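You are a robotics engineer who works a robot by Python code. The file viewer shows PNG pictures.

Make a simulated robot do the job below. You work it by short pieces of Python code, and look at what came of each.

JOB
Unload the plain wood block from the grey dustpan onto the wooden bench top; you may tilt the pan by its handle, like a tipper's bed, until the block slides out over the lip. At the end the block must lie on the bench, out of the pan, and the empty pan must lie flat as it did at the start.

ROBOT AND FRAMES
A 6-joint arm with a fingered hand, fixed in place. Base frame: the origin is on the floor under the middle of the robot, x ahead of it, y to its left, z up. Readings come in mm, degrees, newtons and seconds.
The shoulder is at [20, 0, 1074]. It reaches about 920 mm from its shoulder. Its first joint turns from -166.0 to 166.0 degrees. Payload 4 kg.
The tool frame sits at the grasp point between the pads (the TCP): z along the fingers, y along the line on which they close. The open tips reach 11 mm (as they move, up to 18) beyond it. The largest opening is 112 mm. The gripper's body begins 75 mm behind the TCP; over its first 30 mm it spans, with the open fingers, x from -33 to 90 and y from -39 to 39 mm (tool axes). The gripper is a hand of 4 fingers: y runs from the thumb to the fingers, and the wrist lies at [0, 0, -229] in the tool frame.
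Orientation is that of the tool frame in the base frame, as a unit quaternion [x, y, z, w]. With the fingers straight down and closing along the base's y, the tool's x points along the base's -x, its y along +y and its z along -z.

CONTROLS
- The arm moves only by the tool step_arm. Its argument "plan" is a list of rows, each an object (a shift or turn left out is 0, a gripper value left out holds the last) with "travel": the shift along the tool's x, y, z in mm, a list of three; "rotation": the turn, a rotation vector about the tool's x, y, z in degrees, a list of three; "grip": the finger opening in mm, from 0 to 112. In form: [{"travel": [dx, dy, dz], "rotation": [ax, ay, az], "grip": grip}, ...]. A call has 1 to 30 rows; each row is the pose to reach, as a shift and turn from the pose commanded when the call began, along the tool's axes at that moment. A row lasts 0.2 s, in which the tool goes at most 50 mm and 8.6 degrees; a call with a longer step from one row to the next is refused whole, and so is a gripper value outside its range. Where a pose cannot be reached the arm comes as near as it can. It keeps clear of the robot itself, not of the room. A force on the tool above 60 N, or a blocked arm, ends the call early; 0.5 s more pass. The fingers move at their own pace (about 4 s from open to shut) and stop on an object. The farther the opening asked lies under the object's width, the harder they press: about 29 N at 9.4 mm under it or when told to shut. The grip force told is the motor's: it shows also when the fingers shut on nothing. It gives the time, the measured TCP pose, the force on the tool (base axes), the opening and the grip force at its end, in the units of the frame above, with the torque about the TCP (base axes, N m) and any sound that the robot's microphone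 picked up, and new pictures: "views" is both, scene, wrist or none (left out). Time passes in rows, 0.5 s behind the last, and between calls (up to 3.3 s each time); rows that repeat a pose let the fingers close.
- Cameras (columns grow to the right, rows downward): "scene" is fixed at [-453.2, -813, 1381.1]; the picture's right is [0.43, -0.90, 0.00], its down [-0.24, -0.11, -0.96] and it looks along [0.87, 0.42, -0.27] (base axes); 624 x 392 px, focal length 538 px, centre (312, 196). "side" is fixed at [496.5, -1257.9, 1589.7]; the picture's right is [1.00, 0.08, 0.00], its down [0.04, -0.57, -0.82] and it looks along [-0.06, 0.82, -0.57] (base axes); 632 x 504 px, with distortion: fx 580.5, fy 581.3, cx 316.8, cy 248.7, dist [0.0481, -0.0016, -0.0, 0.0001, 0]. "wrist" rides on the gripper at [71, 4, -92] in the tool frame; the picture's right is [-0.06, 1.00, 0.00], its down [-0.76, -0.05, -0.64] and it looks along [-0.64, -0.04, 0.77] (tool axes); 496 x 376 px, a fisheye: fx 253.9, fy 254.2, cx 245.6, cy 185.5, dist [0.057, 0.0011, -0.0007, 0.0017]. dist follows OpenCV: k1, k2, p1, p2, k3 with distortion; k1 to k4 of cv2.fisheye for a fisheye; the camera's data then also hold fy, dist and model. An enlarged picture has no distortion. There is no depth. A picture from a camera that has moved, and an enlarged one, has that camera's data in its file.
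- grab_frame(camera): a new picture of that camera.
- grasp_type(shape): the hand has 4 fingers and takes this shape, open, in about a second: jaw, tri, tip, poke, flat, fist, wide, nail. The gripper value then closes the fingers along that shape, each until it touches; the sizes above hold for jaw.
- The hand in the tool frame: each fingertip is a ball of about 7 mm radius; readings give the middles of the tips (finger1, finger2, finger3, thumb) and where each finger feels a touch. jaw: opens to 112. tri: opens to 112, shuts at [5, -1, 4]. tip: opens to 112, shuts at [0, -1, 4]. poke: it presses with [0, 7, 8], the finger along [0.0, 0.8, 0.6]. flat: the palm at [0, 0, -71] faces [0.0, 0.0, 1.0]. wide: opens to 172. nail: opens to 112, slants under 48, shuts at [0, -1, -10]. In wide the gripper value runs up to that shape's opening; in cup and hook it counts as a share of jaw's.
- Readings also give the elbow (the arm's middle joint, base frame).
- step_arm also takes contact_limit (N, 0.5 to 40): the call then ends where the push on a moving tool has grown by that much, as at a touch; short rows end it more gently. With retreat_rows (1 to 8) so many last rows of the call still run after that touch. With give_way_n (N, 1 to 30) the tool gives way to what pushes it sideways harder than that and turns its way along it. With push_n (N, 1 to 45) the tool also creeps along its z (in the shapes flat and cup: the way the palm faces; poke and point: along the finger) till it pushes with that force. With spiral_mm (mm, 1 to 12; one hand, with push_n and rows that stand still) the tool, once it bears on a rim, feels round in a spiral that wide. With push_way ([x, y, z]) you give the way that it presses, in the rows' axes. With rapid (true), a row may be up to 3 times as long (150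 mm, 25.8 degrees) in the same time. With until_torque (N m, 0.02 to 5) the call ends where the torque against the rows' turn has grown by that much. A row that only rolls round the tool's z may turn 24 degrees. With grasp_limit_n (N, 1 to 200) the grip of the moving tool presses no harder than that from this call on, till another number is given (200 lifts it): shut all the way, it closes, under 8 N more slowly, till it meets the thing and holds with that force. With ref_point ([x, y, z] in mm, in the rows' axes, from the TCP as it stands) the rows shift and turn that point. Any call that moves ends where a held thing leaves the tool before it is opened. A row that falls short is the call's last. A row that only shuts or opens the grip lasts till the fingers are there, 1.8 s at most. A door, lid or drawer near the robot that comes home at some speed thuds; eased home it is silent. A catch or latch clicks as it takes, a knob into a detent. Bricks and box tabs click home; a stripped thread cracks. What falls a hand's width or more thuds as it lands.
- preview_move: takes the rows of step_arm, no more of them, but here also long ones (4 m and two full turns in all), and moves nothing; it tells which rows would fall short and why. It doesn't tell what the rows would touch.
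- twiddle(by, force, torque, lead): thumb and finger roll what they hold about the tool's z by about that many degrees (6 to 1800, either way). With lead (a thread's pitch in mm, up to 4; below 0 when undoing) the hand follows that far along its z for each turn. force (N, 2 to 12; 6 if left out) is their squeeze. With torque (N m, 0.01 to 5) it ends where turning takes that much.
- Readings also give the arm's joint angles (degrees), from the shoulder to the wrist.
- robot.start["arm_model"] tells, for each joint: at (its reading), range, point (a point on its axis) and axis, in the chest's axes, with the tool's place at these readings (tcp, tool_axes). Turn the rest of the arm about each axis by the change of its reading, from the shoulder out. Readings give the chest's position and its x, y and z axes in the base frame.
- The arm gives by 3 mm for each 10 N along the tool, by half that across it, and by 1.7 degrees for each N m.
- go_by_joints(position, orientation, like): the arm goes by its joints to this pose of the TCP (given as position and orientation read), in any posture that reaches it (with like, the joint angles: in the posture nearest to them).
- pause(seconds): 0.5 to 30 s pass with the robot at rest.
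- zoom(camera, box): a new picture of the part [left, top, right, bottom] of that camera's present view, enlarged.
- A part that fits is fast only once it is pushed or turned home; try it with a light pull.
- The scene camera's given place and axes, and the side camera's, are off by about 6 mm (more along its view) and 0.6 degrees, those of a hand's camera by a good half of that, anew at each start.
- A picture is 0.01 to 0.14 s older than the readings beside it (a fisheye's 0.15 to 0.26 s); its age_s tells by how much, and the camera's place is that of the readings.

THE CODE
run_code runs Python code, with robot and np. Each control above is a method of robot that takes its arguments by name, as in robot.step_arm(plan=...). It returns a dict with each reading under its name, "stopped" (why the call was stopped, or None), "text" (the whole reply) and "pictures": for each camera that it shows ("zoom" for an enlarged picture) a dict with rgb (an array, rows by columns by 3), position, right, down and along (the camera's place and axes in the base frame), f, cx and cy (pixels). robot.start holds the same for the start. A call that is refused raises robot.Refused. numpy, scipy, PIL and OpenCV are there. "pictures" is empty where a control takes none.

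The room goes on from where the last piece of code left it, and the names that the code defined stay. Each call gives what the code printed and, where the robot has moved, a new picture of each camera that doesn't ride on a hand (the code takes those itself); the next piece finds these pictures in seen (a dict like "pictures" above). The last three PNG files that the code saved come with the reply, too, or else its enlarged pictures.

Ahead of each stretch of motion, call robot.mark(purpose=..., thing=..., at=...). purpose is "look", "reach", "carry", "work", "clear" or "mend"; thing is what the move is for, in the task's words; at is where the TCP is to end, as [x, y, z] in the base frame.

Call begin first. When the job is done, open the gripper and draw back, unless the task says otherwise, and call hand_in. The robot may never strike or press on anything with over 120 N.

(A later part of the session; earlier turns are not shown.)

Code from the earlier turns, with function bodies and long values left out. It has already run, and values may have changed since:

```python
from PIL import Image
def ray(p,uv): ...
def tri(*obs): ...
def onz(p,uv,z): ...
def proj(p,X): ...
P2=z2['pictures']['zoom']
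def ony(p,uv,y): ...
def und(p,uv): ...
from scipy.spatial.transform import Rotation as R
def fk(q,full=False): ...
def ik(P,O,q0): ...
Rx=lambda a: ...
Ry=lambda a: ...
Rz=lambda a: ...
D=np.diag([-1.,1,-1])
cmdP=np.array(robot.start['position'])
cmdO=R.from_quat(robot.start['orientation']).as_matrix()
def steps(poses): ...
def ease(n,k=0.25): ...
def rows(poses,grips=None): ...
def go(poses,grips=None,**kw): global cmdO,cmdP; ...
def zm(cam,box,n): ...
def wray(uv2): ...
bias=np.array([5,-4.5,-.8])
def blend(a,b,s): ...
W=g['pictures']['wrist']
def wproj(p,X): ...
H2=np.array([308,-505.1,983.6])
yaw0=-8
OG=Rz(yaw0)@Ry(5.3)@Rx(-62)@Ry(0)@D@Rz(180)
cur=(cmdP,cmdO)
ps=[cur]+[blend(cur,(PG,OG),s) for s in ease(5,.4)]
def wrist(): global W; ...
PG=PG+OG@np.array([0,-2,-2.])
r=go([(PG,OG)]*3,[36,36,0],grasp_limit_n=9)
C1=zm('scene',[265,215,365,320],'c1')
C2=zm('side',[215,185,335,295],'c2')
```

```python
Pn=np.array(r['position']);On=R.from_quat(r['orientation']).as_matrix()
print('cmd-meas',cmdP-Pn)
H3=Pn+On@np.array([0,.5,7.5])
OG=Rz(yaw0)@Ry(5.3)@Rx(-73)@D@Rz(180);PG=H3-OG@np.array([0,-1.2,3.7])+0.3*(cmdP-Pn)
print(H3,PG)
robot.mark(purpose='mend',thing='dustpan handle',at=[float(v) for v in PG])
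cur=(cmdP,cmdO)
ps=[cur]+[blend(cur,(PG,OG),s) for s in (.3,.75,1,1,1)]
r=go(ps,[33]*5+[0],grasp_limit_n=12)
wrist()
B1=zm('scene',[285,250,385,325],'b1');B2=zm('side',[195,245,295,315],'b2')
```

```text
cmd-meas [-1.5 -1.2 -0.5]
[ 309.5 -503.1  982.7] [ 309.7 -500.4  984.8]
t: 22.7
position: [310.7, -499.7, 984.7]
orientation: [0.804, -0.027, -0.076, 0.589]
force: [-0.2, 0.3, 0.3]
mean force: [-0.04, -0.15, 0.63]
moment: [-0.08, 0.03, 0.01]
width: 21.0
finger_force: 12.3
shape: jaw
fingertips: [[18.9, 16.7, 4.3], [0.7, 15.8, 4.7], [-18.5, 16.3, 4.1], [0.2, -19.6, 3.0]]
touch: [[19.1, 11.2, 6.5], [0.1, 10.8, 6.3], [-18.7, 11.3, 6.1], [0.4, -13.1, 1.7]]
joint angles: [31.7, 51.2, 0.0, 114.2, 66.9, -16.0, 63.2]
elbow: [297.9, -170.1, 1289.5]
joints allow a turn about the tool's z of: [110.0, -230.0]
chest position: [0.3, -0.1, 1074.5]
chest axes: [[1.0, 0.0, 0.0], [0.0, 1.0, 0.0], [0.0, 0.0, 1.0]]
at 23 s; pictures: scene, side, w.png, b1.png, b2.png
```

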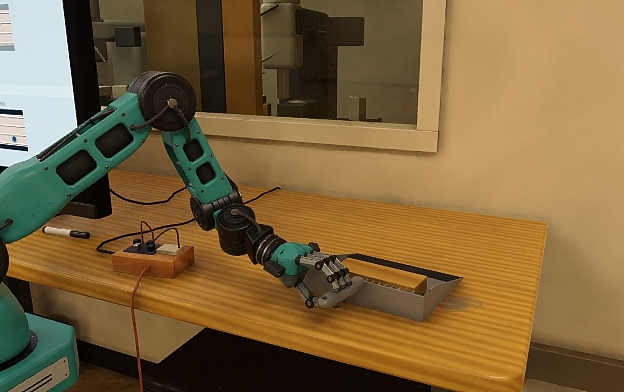

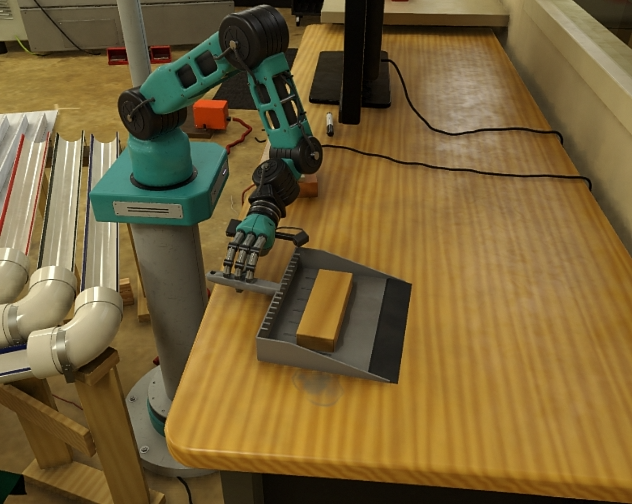

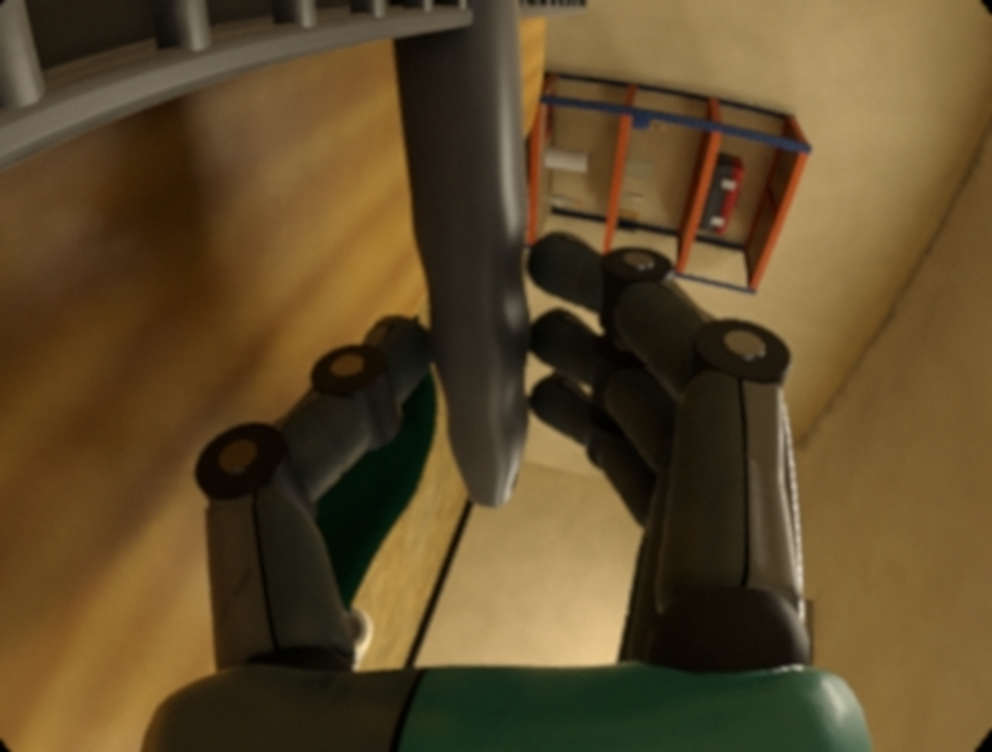

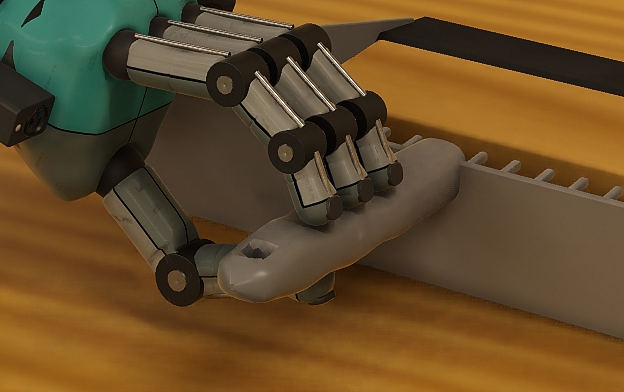

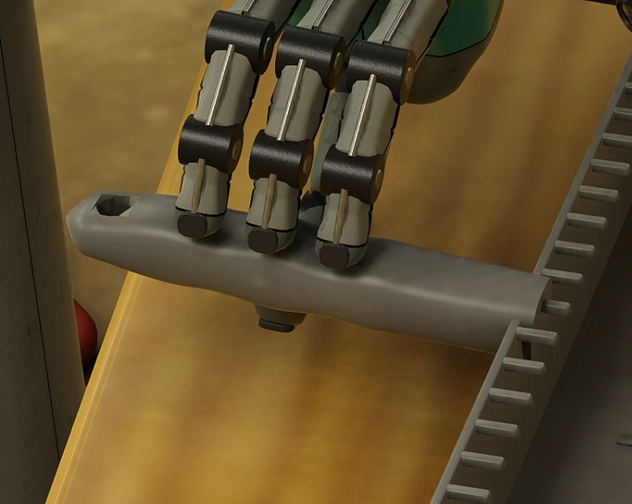

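```python
L1=np.array([592.5,-542.8,935.3])
gP=Rz(-yaw0)@(PG-L1);gO=Rz(-yaw0)@OG
def pan(lx,ly,yaw,th,lz=935.3):
    Q=Rz(yaw)@Ry(th);return (np.array([lx,ly,lz])+Q@gP,Q@gO)
q=r['joint angles']
for a in [(620,-547,-4,5),(655,-549.5,0,10),(655,-549.5,0,20),(655,-549.5,0,25),(655,-549.5,0,30),(655,-549.5,0,35),(655,-549.5,0,40),(655,-549.5,0,45),(620,-549.5,0,30),(586,-549.5,0,30),(586,-549.5,0,20),(586,-549.5,0,10),(586,-549.5,0,0)]:
    q,e=ik(*pan(*a),q);print(a,q,round(e,1))
s1=[pan(592.5+62.5*s,-542.8-6.7*s,-8*(1-s),10*s) for s in ease(12,.35)]
print(robot.preview_move(plan=rows(s1+[pan(655,-549.5,0,t) for t in (15,20,25,30,35,40,45)]))['text'])
```

```text
(620, -547, -4, 5) [ 32.9  49.7   0.  106.6  63.5 -15.4  48.1] 0.0
(655, -549.5, 0, 10) [ 33.1  49.8   0.   96.7  59.9 -13.1  32.8] 0.0
(655, -549.5, 0, 20) [31.  48.7  0.  87.9 62.7 -5.7 15.7] 0.0
(655, -549.5, 0, 25) [29.9 49.2  0.  82.  64.6 -2.3  6.5] 0.0
(655, -549.5, 0, 30) [28.7 50.6  0.  74.8 66.9  0.8 -3.3] 0.0
(655, -549.5, 0, 35) [ 27.5  52.9   0.   65.8  69.6   3.6 -14. ] 0.0
(655, -549.5, 0, 40) [ 26.3  56.7   0.   54.1  72.7   6.2 -26.3] 0.0
(655, -549.5, 0, 45) [ 25.2  63.6   0.   34.8  76.6   8.9 -43.2] 0.0
(620, -549.5, 0, 30) [30.6 46.4  0.  84.6 65.5 -2.5  1.4] 0.0
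(586, -549.5, 0, 30) [32.7 42.9  0.  92.8 64.2 -5.8  5. ] 0.0
(586, -549.5, 0, 20) [ 35.5  42.7   0.  102.9  60.8 -13.   22. ] 0.0
(586, -549.5, 0, 10) [ 38.1  45.2   0.  109.9  59.1 -21.2  38.3] 0.0
(586, -549.5, 0, 0) [ 40.1  50.2   0.  114.   59.4 -29.5  54.4] 0.0
every row is in reach
fingertips at the last pose, as now bent (base frame): [[511.0, -556.0, 1166.0], [499.0, -556.0, 1181.0], [487.0, -556.0, 1195.0], [474.0, -544.0, 1160.0]]
at 23 s; pictures: scene, side
```

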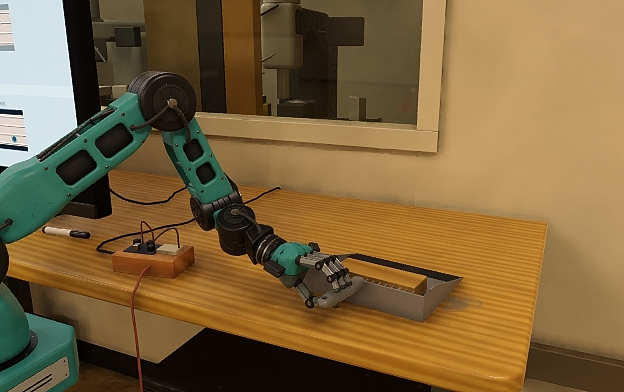

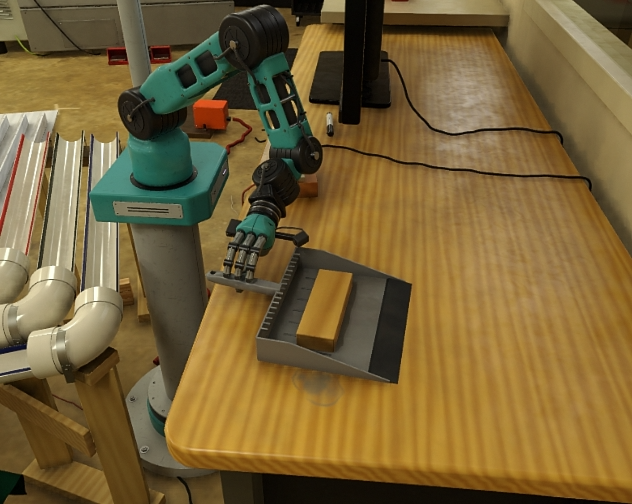

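```python
robot.mark(purpose='work',thing='dustpan',at=[float(v) for v in s1[-1][0]])
r=go(s1)
wrist()
A1=zm('scene',[300,200,520,340],'a1');A2=zm('side',[210,215,470,420],'a2')
```

```text
t: 25.5
position: [383.4, -546.4, 1033.3]
orientation: [0.797, 0.078, -0.108, 0.589]
force: [-0.5, -0.8, -1.5]
moment: [-0.08, 0.01, 0.02]
width: 20.6
finger_force: 12.4
shape: jaw
fingertips: [[18.3, 14.6, 4.3], [0.5, 15.3, 4.6], [-19.3, 15.4, 4.4], [0.2, -19.6, 3.0]]
touch: [[18.5, 10.6, 5.9], [0.0, 11.4, 5.6], [-19.1, 10.2, 5.3], [0.8, -14.1, 1.3]]
joint angles: [33.0, 49.9, 0.0, 96.2, 59.9, -12.5, 32.5]
elbow: [288.7, -177.9, 1295.8]
joints allow a turn about the tool's z of: [140.0, -200.0]
chest position: [0.3, -0.1, 1074.5]
chest axes: [[1.0, 0.0, 0.0], [0.0, 1.0, 0.0], [0.0, 0.0, 1.0]]
at 26 s; pictures: scene, side, w.png, a1.png, a2.png
```

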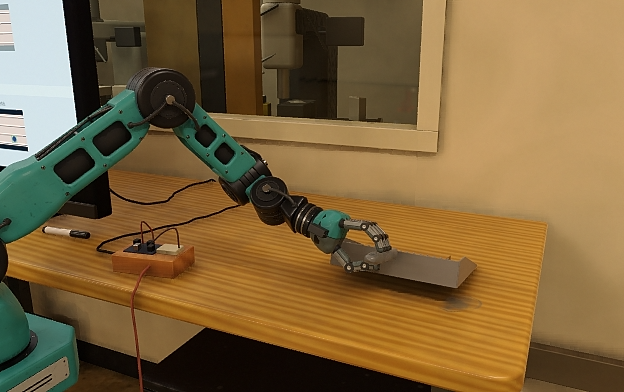

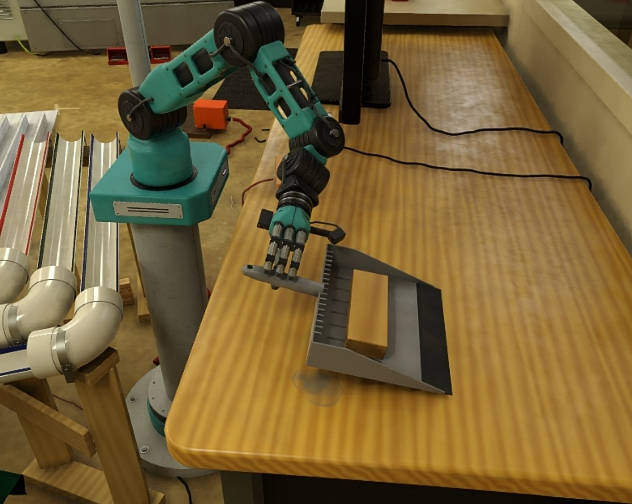

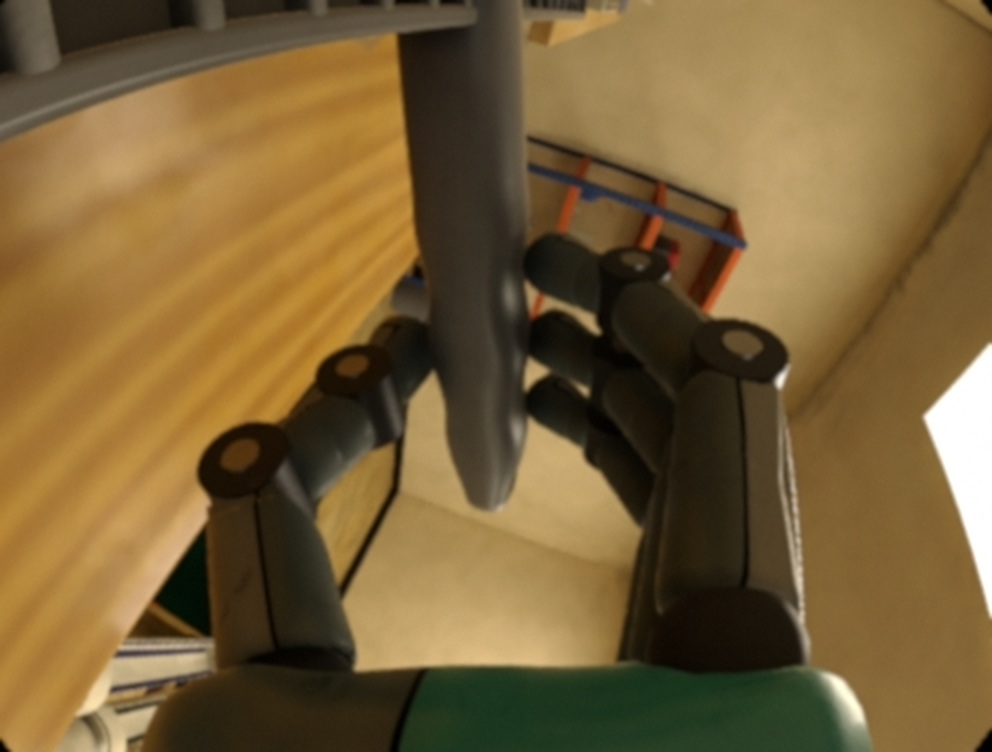

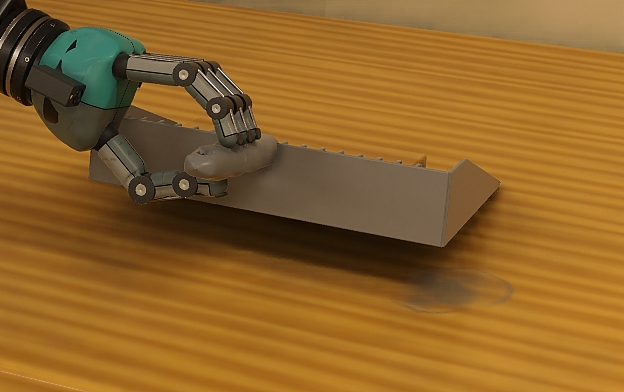

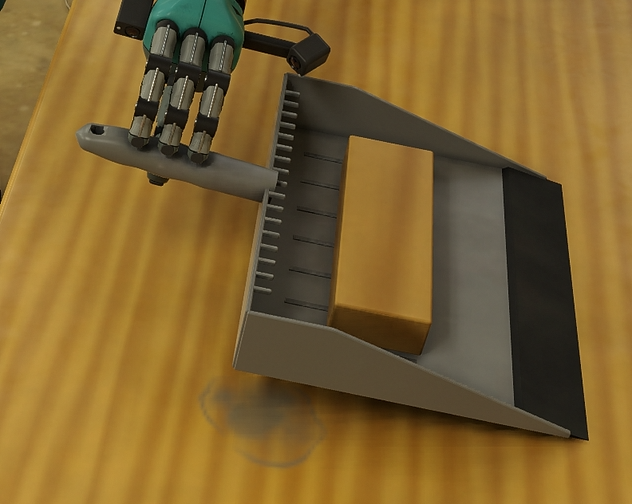

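```python
print('lip',onz(A2,(562,183),931.5)+bias,onz(A2,(588,440),931.5)+bias,'start',onz(P2,(577,146),931.5)+bias,onz(P2,(592,417),931.5)+bias)
s2=[pan(655,-549.5,0,10+18*s) for s in ease(15,.2)]
robot.mark(purpose='work',thing='dustpan',at=[float(v) for v in s2[-1][0]])
r=go(s2)
wrist()
A1=zm('scene',[300,160,540,320],'a1');A2=zm('side',[240,195,520,420],'a2')
```

```text
lip [ 660.8 -434.6  930.7] [ 652.7 -679.1  930.7] start [ 586.4 -427.9  930.7] [ 585.5 -670.9  930.7]
t: 28.7
position: [426.0, -546.1, 1111.7]
orientation: [0.772, 0.168, -0.231, 0.568]
force: [-0.2, 0.4, -1.3]
moment: [-0.05, -0.01, 0.07]
width: 20.1
finger_force: 11.8
shape: jaw
fingertips: [[18.3, 14.6, 4.3], [0.5, 15.3, 4.6], [-19.3, 15.4, 4.4], [0.2, -19.6, 3.0]]
touch: [[18.8, 10.6, 6.5], [-0.9, 11.5, 6.4], [-19.3, 9.9, 5.4], [-0.2, -14.4, 1.1]]
joint angles: [29.2, 50.1, 0.0, 77.4, 66.0, 0.0, 0.6]
elbow: [302.0, -158.1, 1293.6]
joints allow a turn about the tool's z of: [170.0, -170.0]
chest position: [0.3, -0.1, 1074.5]
chest axes: [[1.0, 0.0, 0.0], [0.0, 1.0, 0.0], [0.0, 0.0, 1.0]]
at 29 s; pictures: scene, side, w.png, a1.png, a2.png
```

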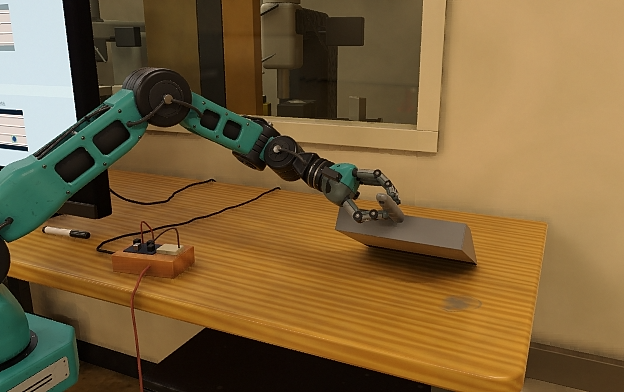

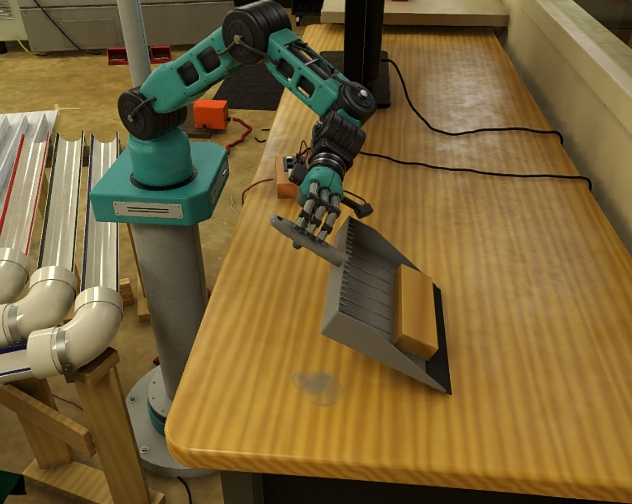

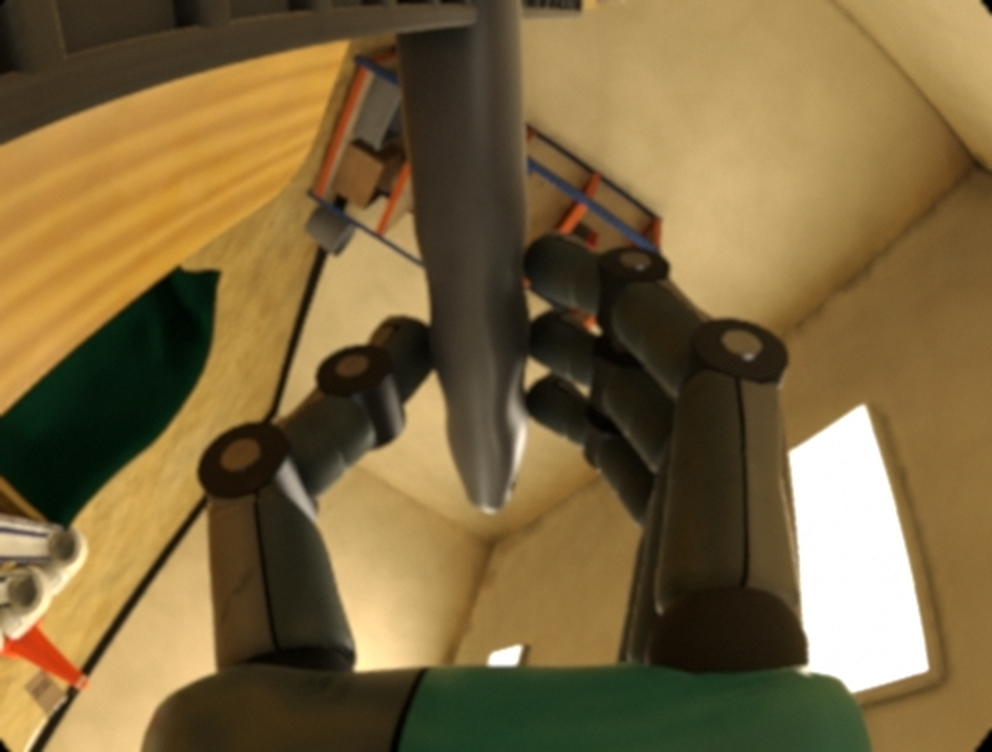

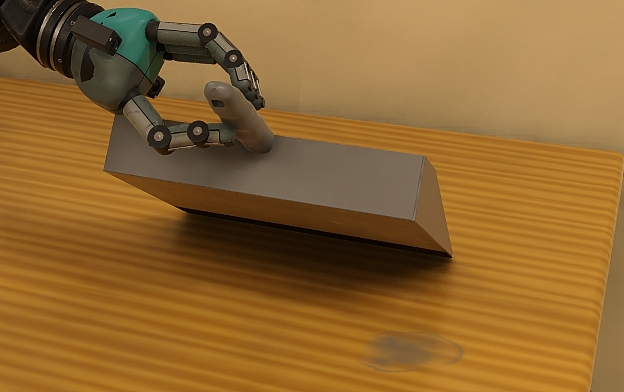

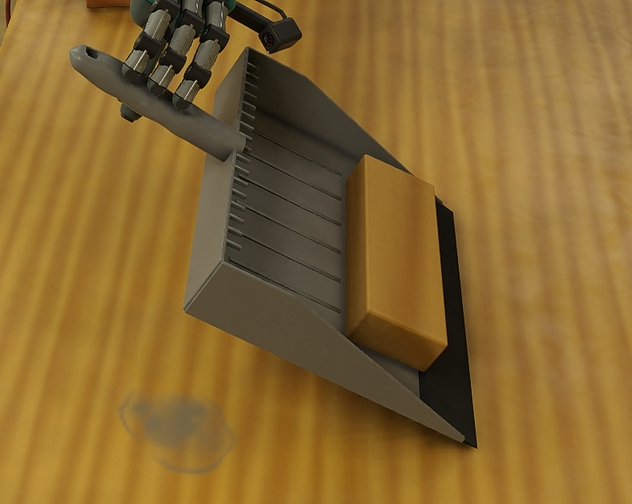

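```python
A2b=zm('side',[240,195,520,420],'a2');C2=zm('side',[380,320,470,400],'c2')
```

```text
at 29 s; pictures: a2.png, c2.png
```

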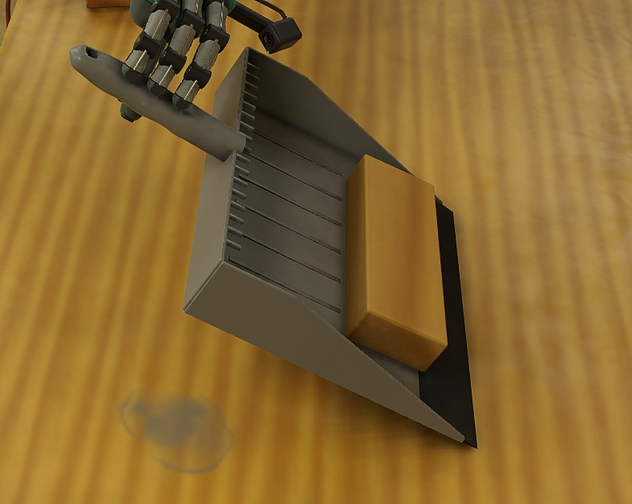

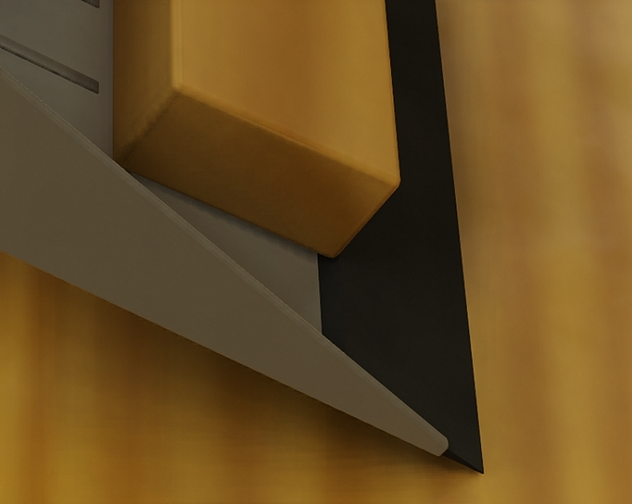

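```python
s3=[pan(655,-549.5,0,28+10*s) for s in ease(9,.25)]
robot.mark(purpose='work',thing='dustpan',at=[float(v) for v in s3[-1][0]])
r=go(s3)
wrist()
A2=zm('side',[260,175,540,420],'a2');C2=zm('side',[390,320,480,400],'c2')
```

```text
t: 30.8
position: [460.6, -545.9, 1150.1]
orientation: [0.748, 0.22, -0.297, 0.552]
force: [0.0, 0.9, -1.0]
moment: [-0.05, 0.0, 0.01]
width: 19.7
finger_force: 12.0
shape: jaw
fingertips: [[18.3, 14.6, 4.3], [0.5, 15.3, 4.6], [-19.3, 15.4, 4.4], [0.2, -19.6, 3.0]]
touch: [[19.3, 10.7, 5.5], [-0.2, 11.8, 6.1], [-19.0, 11.2, 6.6], [0.4, -13.0, 1.1]]
joint angles: [26.8, 55.2, 0.0, 58.6, 71.5, 5.6, -21.6]
elbow: [323.8, -155.4, 1265.2]
joints allow a turn about the tool's z of: [190.0, -150.0]
chest position: [0.3, -0.1, 1074.5]
chest axes: [[1.0, 0.0, 0.0], [0.0, 1.0, 0.0], [0.0, 0.0, 1.0]]
at 31 s; pictures: scene, side, w.png, a2.png, c2.png
```

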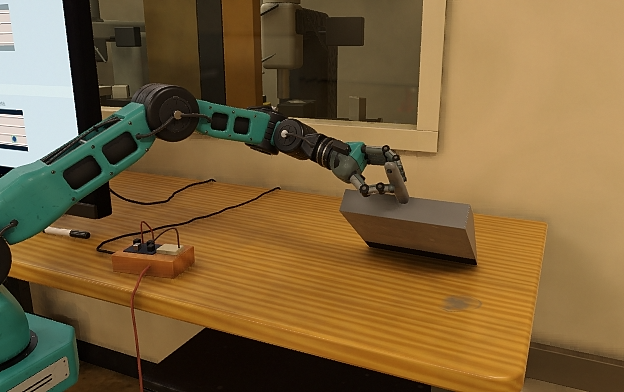

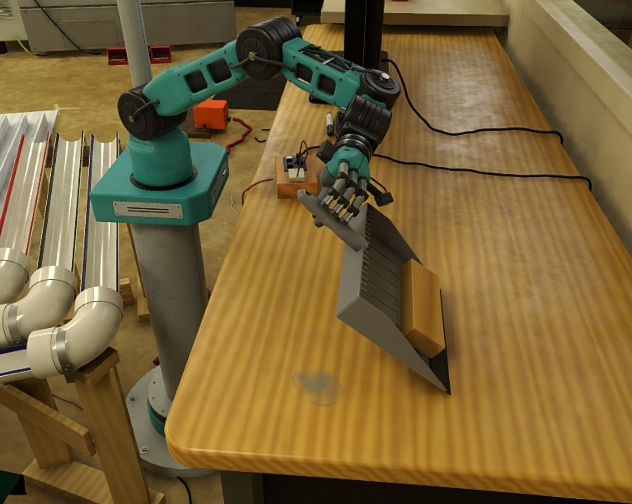

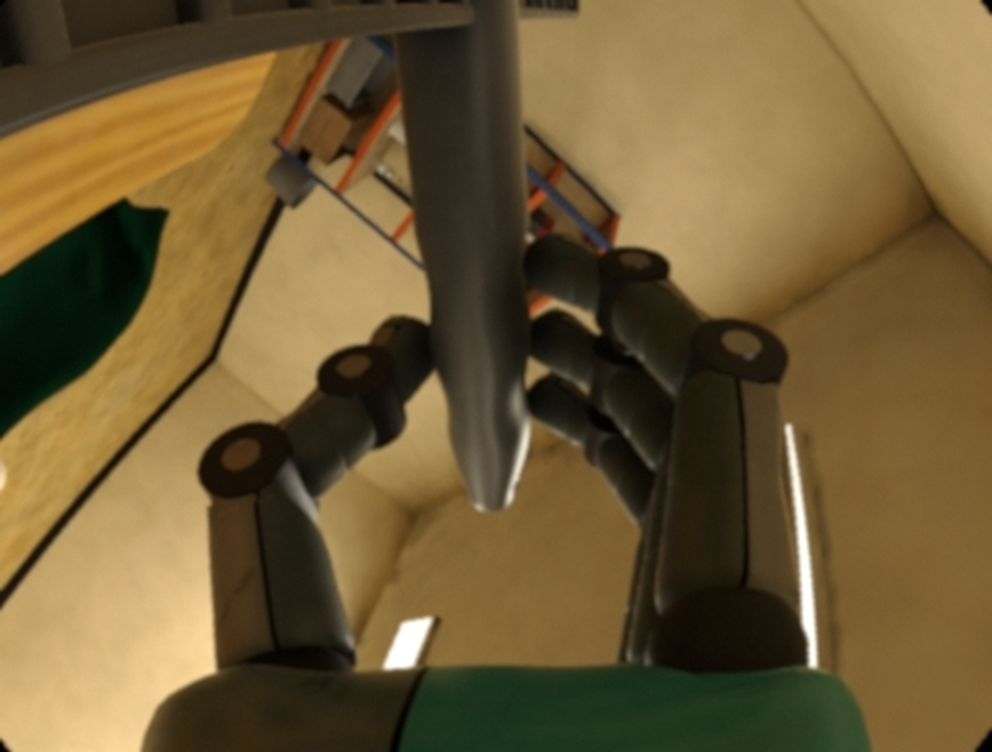

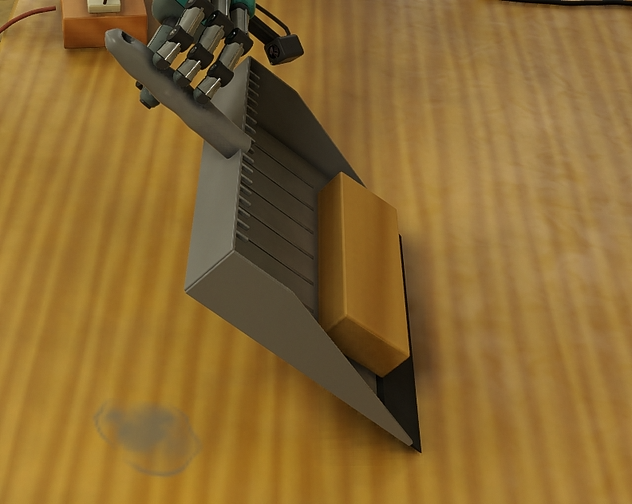

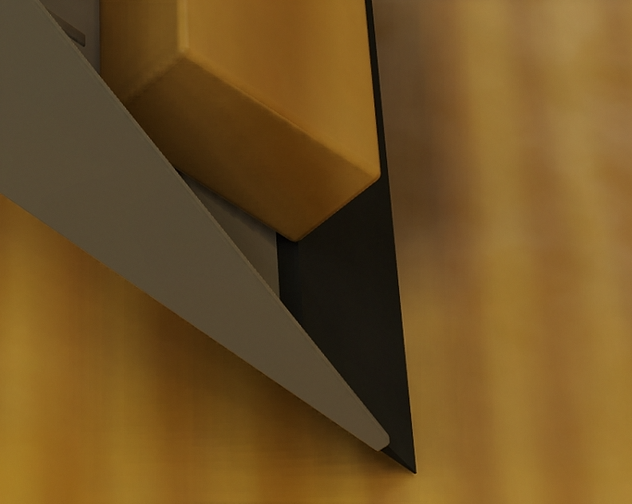

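```python
s4=[pan(655-4*s,-549.5,0,38+8*s) for s in ease(7,.3)]
t=robot.preview_move(plan=rows(s4))['text'];print(t)
if t.startswith('every'):
    robot.mark(purpose='work',thing='dustpan',at=[float(v) for v in s4[-1][0]])
    r=go(s4)
    wrist()
    A2=zm('side',[270,160,560,420],'a2');C2=zm('side',[390,320,480,400],'c2')
```

```text
every row is in reach
fingertips at the last pose, as now bent (base frame): [[511.0, -555.0, 1168.0], [499.0, -555.0, 1183.0], [487.0, -555.0, 1198.0], [474.0, -544.0, 1163.0]]
t: 32.5
position: [488.5, -547.7, 1174.8]
orientation: [0.725, 0.257, -0.347, 0.536]
force: [-0.1, -0.1, -2.2]
moment: [-0.06, 0.0, -0.01]
width: 19.5
finger_force: 12.3
shape: jaw
fingertips: [[18.3, 14.6, 4.3], [0.5, 15.3, 4.6], [-18.9, 15.3, 4.5], [0.2, -18.1, 3.0]]
touch: [[19.8, 11.7, 4.4], [-0.5, 10.9, 6.3], [-19.1, 11.2, 5.5], [-0.7, -13.4, 1.2]]
joint angles: [25.2, 64.7, 0.0, 31.7, 77.1, 9.2, -46.1]
elbow: [352.2, -156.2, 1206.8]
joints allow a turn about the tool's z of: [220.0, -120.0]
chest position: [0.3, -0.1, 1074.5]
chest axes: [[1.0, 0.0, 0.0], [0.0, 1.0, 0.0], [0.0, 0.0, 1.0]]
at 33 s; pictures: scene, side, w.png, a2.png, c2.png
```

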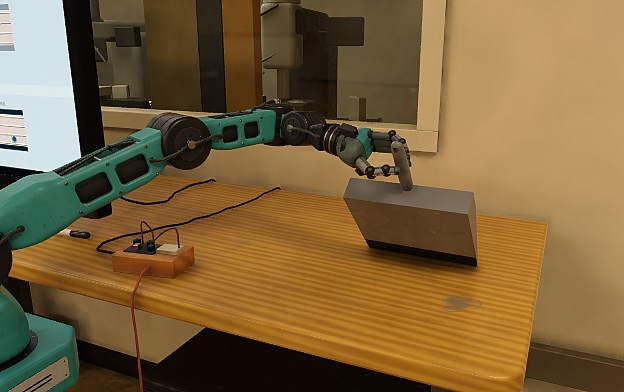

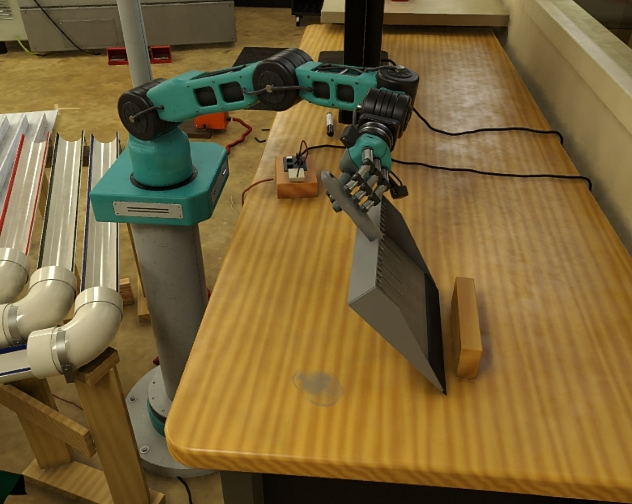

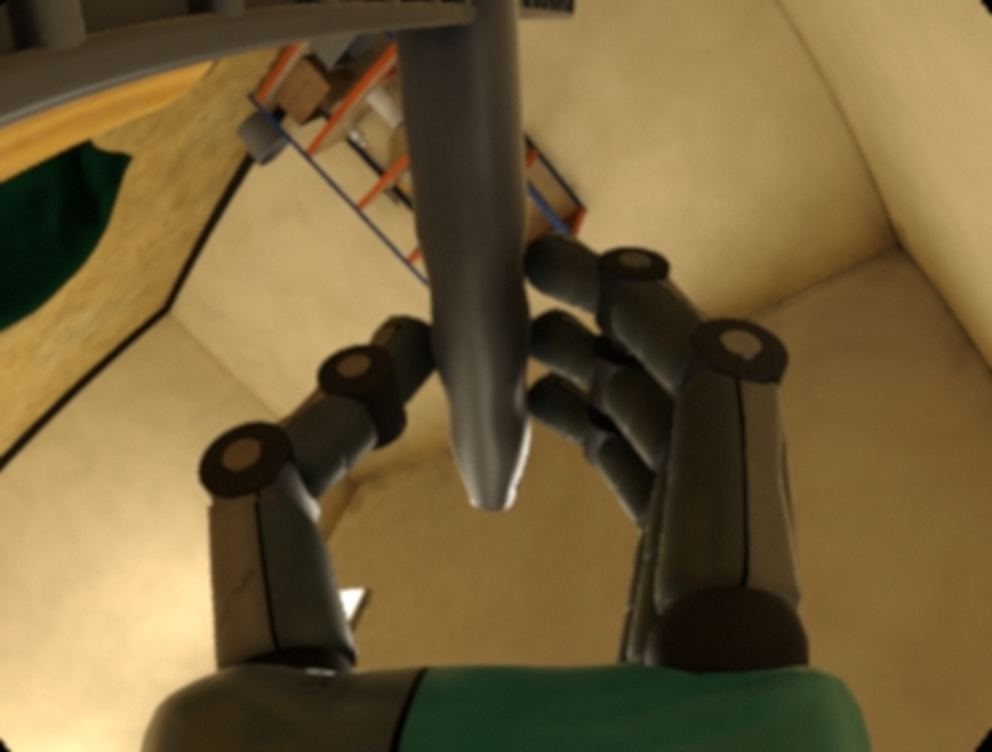

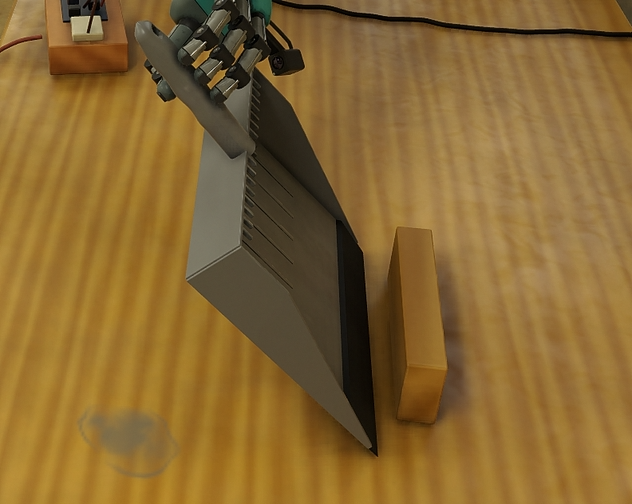

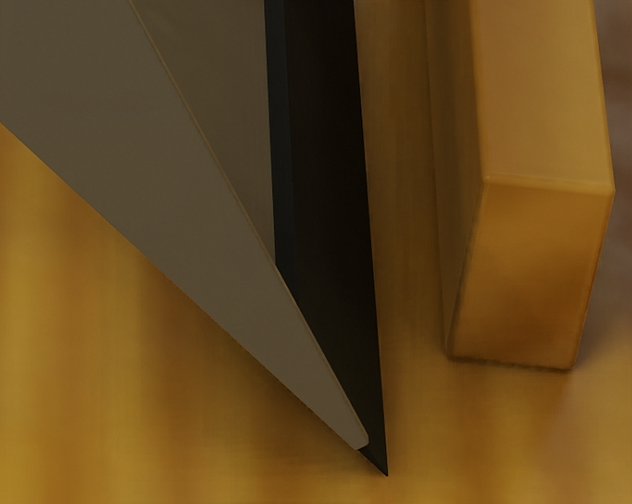

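```python
a=onz(A2,(362,247),931.5)+bias;b=onz(A2,(378,457),931.5)+bias;v=a-b
ye=np.degrees(np.arctan2(-v[0],v[1]));print(a,b,(a+b)/2,ye)
yc=float(np.clip(-0.2-ye,-2.5,2.5));dy=278*np.radians(yc)
s5=[pan(651-66*min(1,s*1.05),-549.5+dy*s,yc*s,46*(1-s)) for s in ease(20,.35)]
print(steps(s5))
robot.mark(purpose='carry',thing='dustpan',at=[float(v) for v in s5[-1][0]])
r=go(s5)
wrist()
A1=zm('scene',[295,230,485,350],'a1');A2=zm('side',[180,230,420,420],'a2')
```

```text
[ 655.7 -430.2  930.7] [ 644.5 -681.   930.7] [ 650.1 -555.6  930.7] -2.552236365016037
(np.float64(21.83010234136668), np.float64(3.54308331708546))
t: 37.0
position: [300.8, -546.1, 984.1]
orientation: [0.803, 0.044, -0.025, 0.594]
force: [0.2, 0.0, -0.4]
moment: [-0.13, -0.05, -0.01]
width: 19.4
finger_force: 11.7
shape: jaw
fingertips: [[18.3, 14.6, 4.3], [0.5, 15.3, 4.6], [-19.0, 14.5, 3.5], [0.4, -18.7, 3.0]]
touch: [[19.0, 11.1, 6.2], [-0.4, 11.6, 6.2], [-19.6, 10.4, 6.3], [-0.5, -13.7, 1.2]]
joint angles: [40.9, 49.5, 0.0, 115.2, 57.8, -32.3, 53.0]
elbow: [262.6, -209.5, 1295.9]
joints allow a turn about the tool's z of: [120.0, -220.0]
chest position: [0.3, -0.1, 1074.5]
chest axes: [[1.0, 0.0, 0.0], [0.0, 1.0, 0.0], [0.0, 0.0, 1.0]]
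at 37 s; pictures: scene, side, w.png, a1.png, a2.png
```

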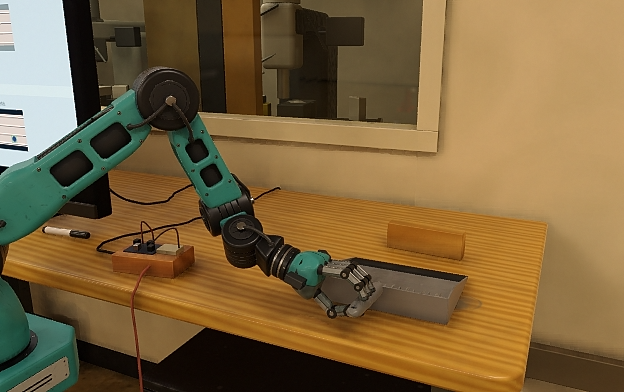

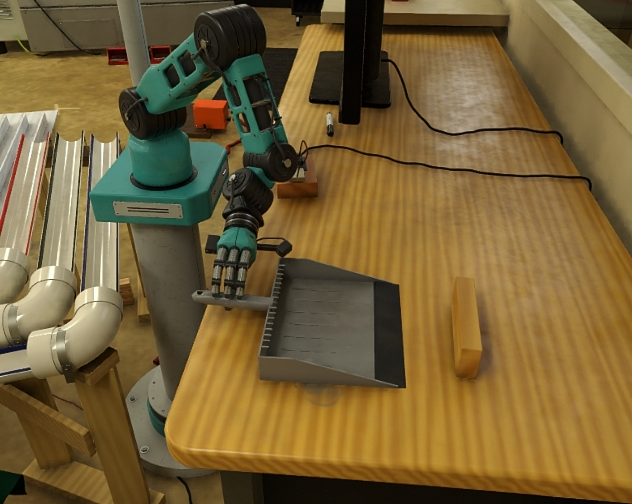

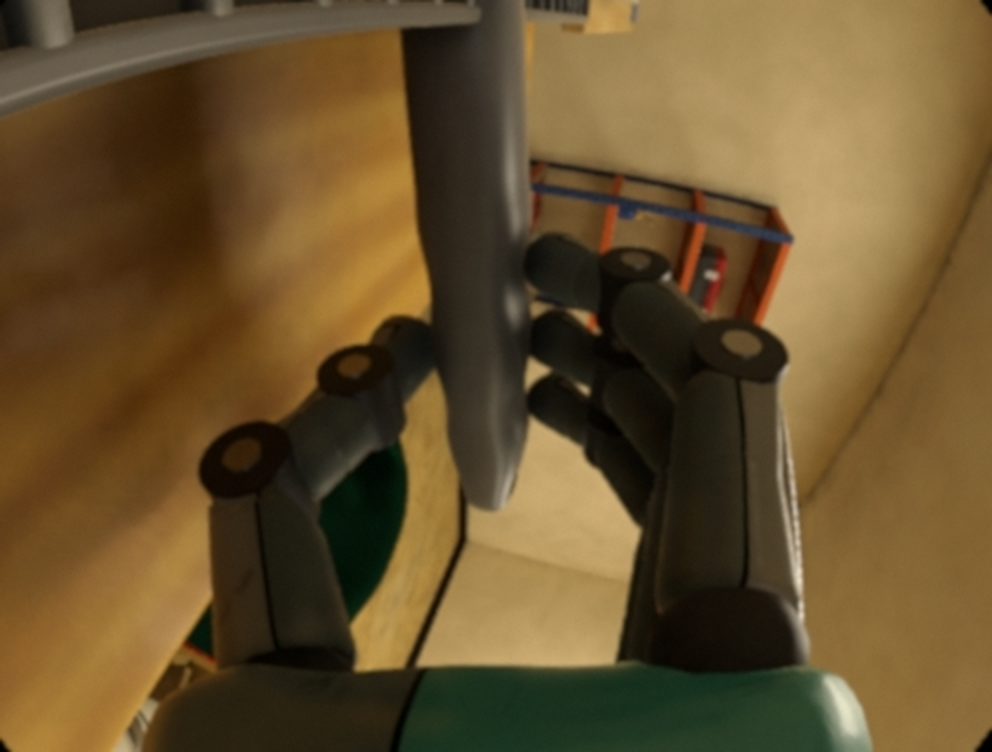

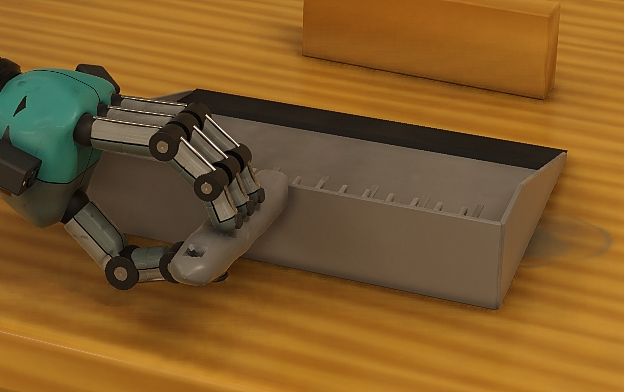

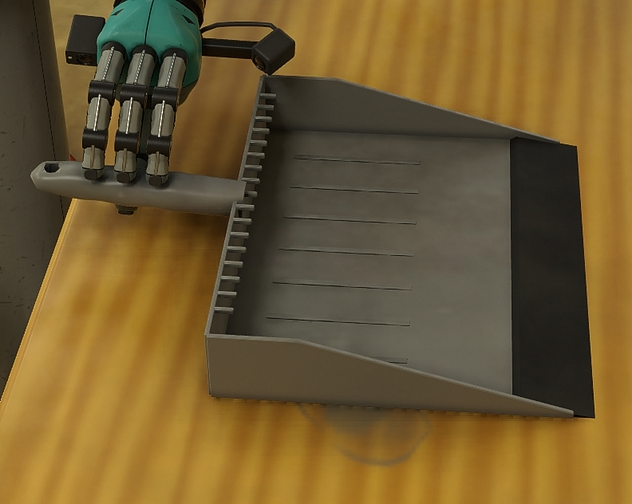

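```python
P0,O0=cmdP.copy(),cmdO.copy()
c1=P0-60*O0[:,2];c2=P0+[-5,70,30];c3=P0+[-15,75,130]
ps=[((1-s)**3*P0+3*(1-s)**2*s*c1+3*(1-s)*s*s*c2+s**3*c3,O0) for s in ease(11,.3)]
ps=[(P0,O0)]+ps;gr=[37]*6+[75]*6
t=robot.preview_move(plan=rows(ps,gr))['text'];print(t)
if t.startswith('every'):
    robot.mark(purpose='clear',thing='dustpan handle',at=[float(v) for v in c3])
    r=go(ps,gr)
    A1=zm('scene',[295,230,485,350],'a1');A2=zm('side',[180,230,420,420],'a2');A3=zm('side',[350,250,520,410],'a3')
```

```text
every row is in reach
fingertips at the last pose, as now bent (base frame): [[305.0, -479.0, 1126.0], [286.0, -480.0, 1127.0], [267.0, -481.0, 1129.0], [283.0, -469.0, 1095.0]]
t: 40.7
position: [284.1, -471.6, 1114.3]
orientation: [0.803, 0.044, -0.025, 0.593]
force: [0.0, -0.1, -0.1]
moment: [0.0, -0.01, 0.0]
width: 73.1
finger_force: 0.0
shape: jaw
fingertips: [[18.9, 43.6, 4.6], [0.2, 43.3, 4.9], [-19.4, 42.7, 4.7], [-0.1, -44.7, 3.0]]
joint angles: [33.6, 26.9, 0.0, 127.2, 57.7, -20.8, 47.1]
elbow: [192.5, -118.3, 1404.4]
joints allow a turn about the tool's z of: [120.0, -220.0]
chest position: [0.2, -0.1, 1074.5]
chest axes: [[1.0, 0.0, 0.0001], [0.0, 1.0, 0.0], [-0.0001, 0.0, 1.0]]
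at 41 s; pictures: scene, side, a1.png, a2.png, a3.png
```

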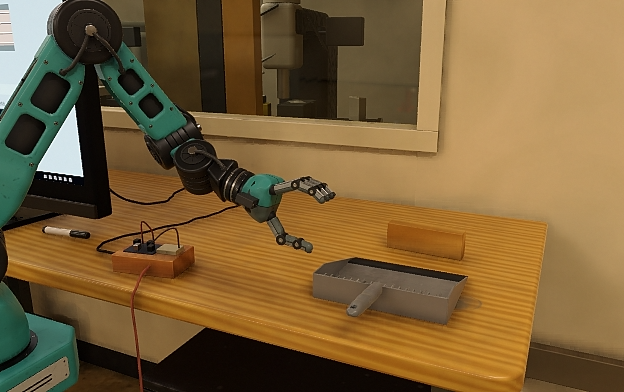

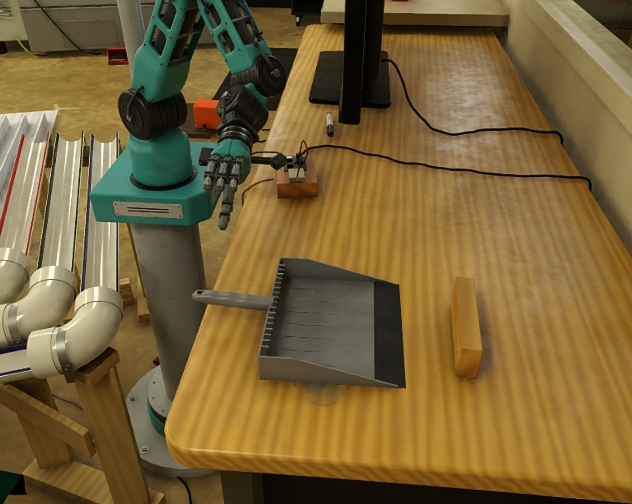

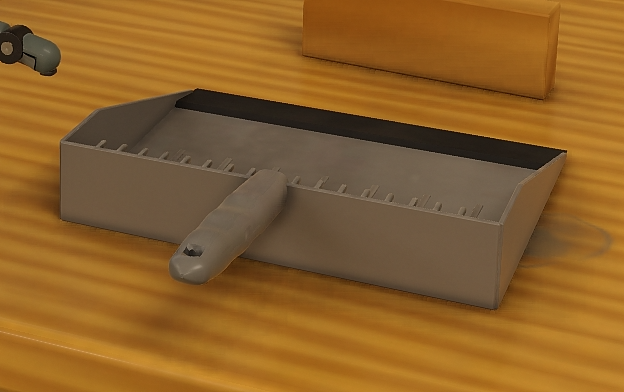

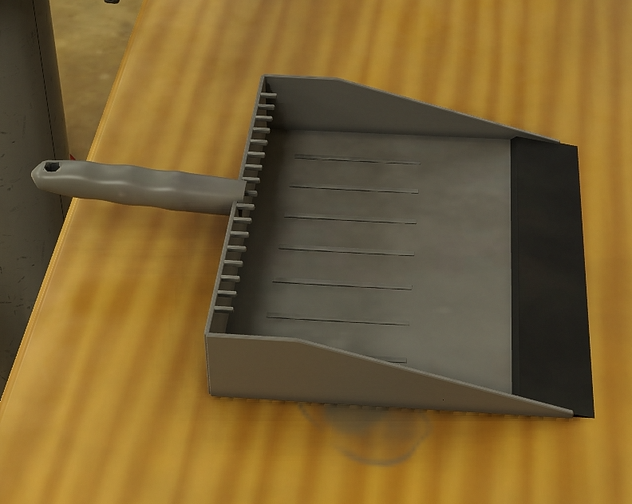

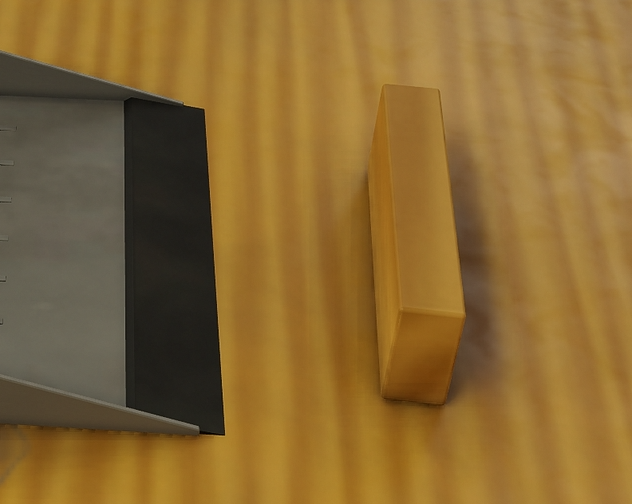

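Request:
hand_in()

```text
Handed in.
```

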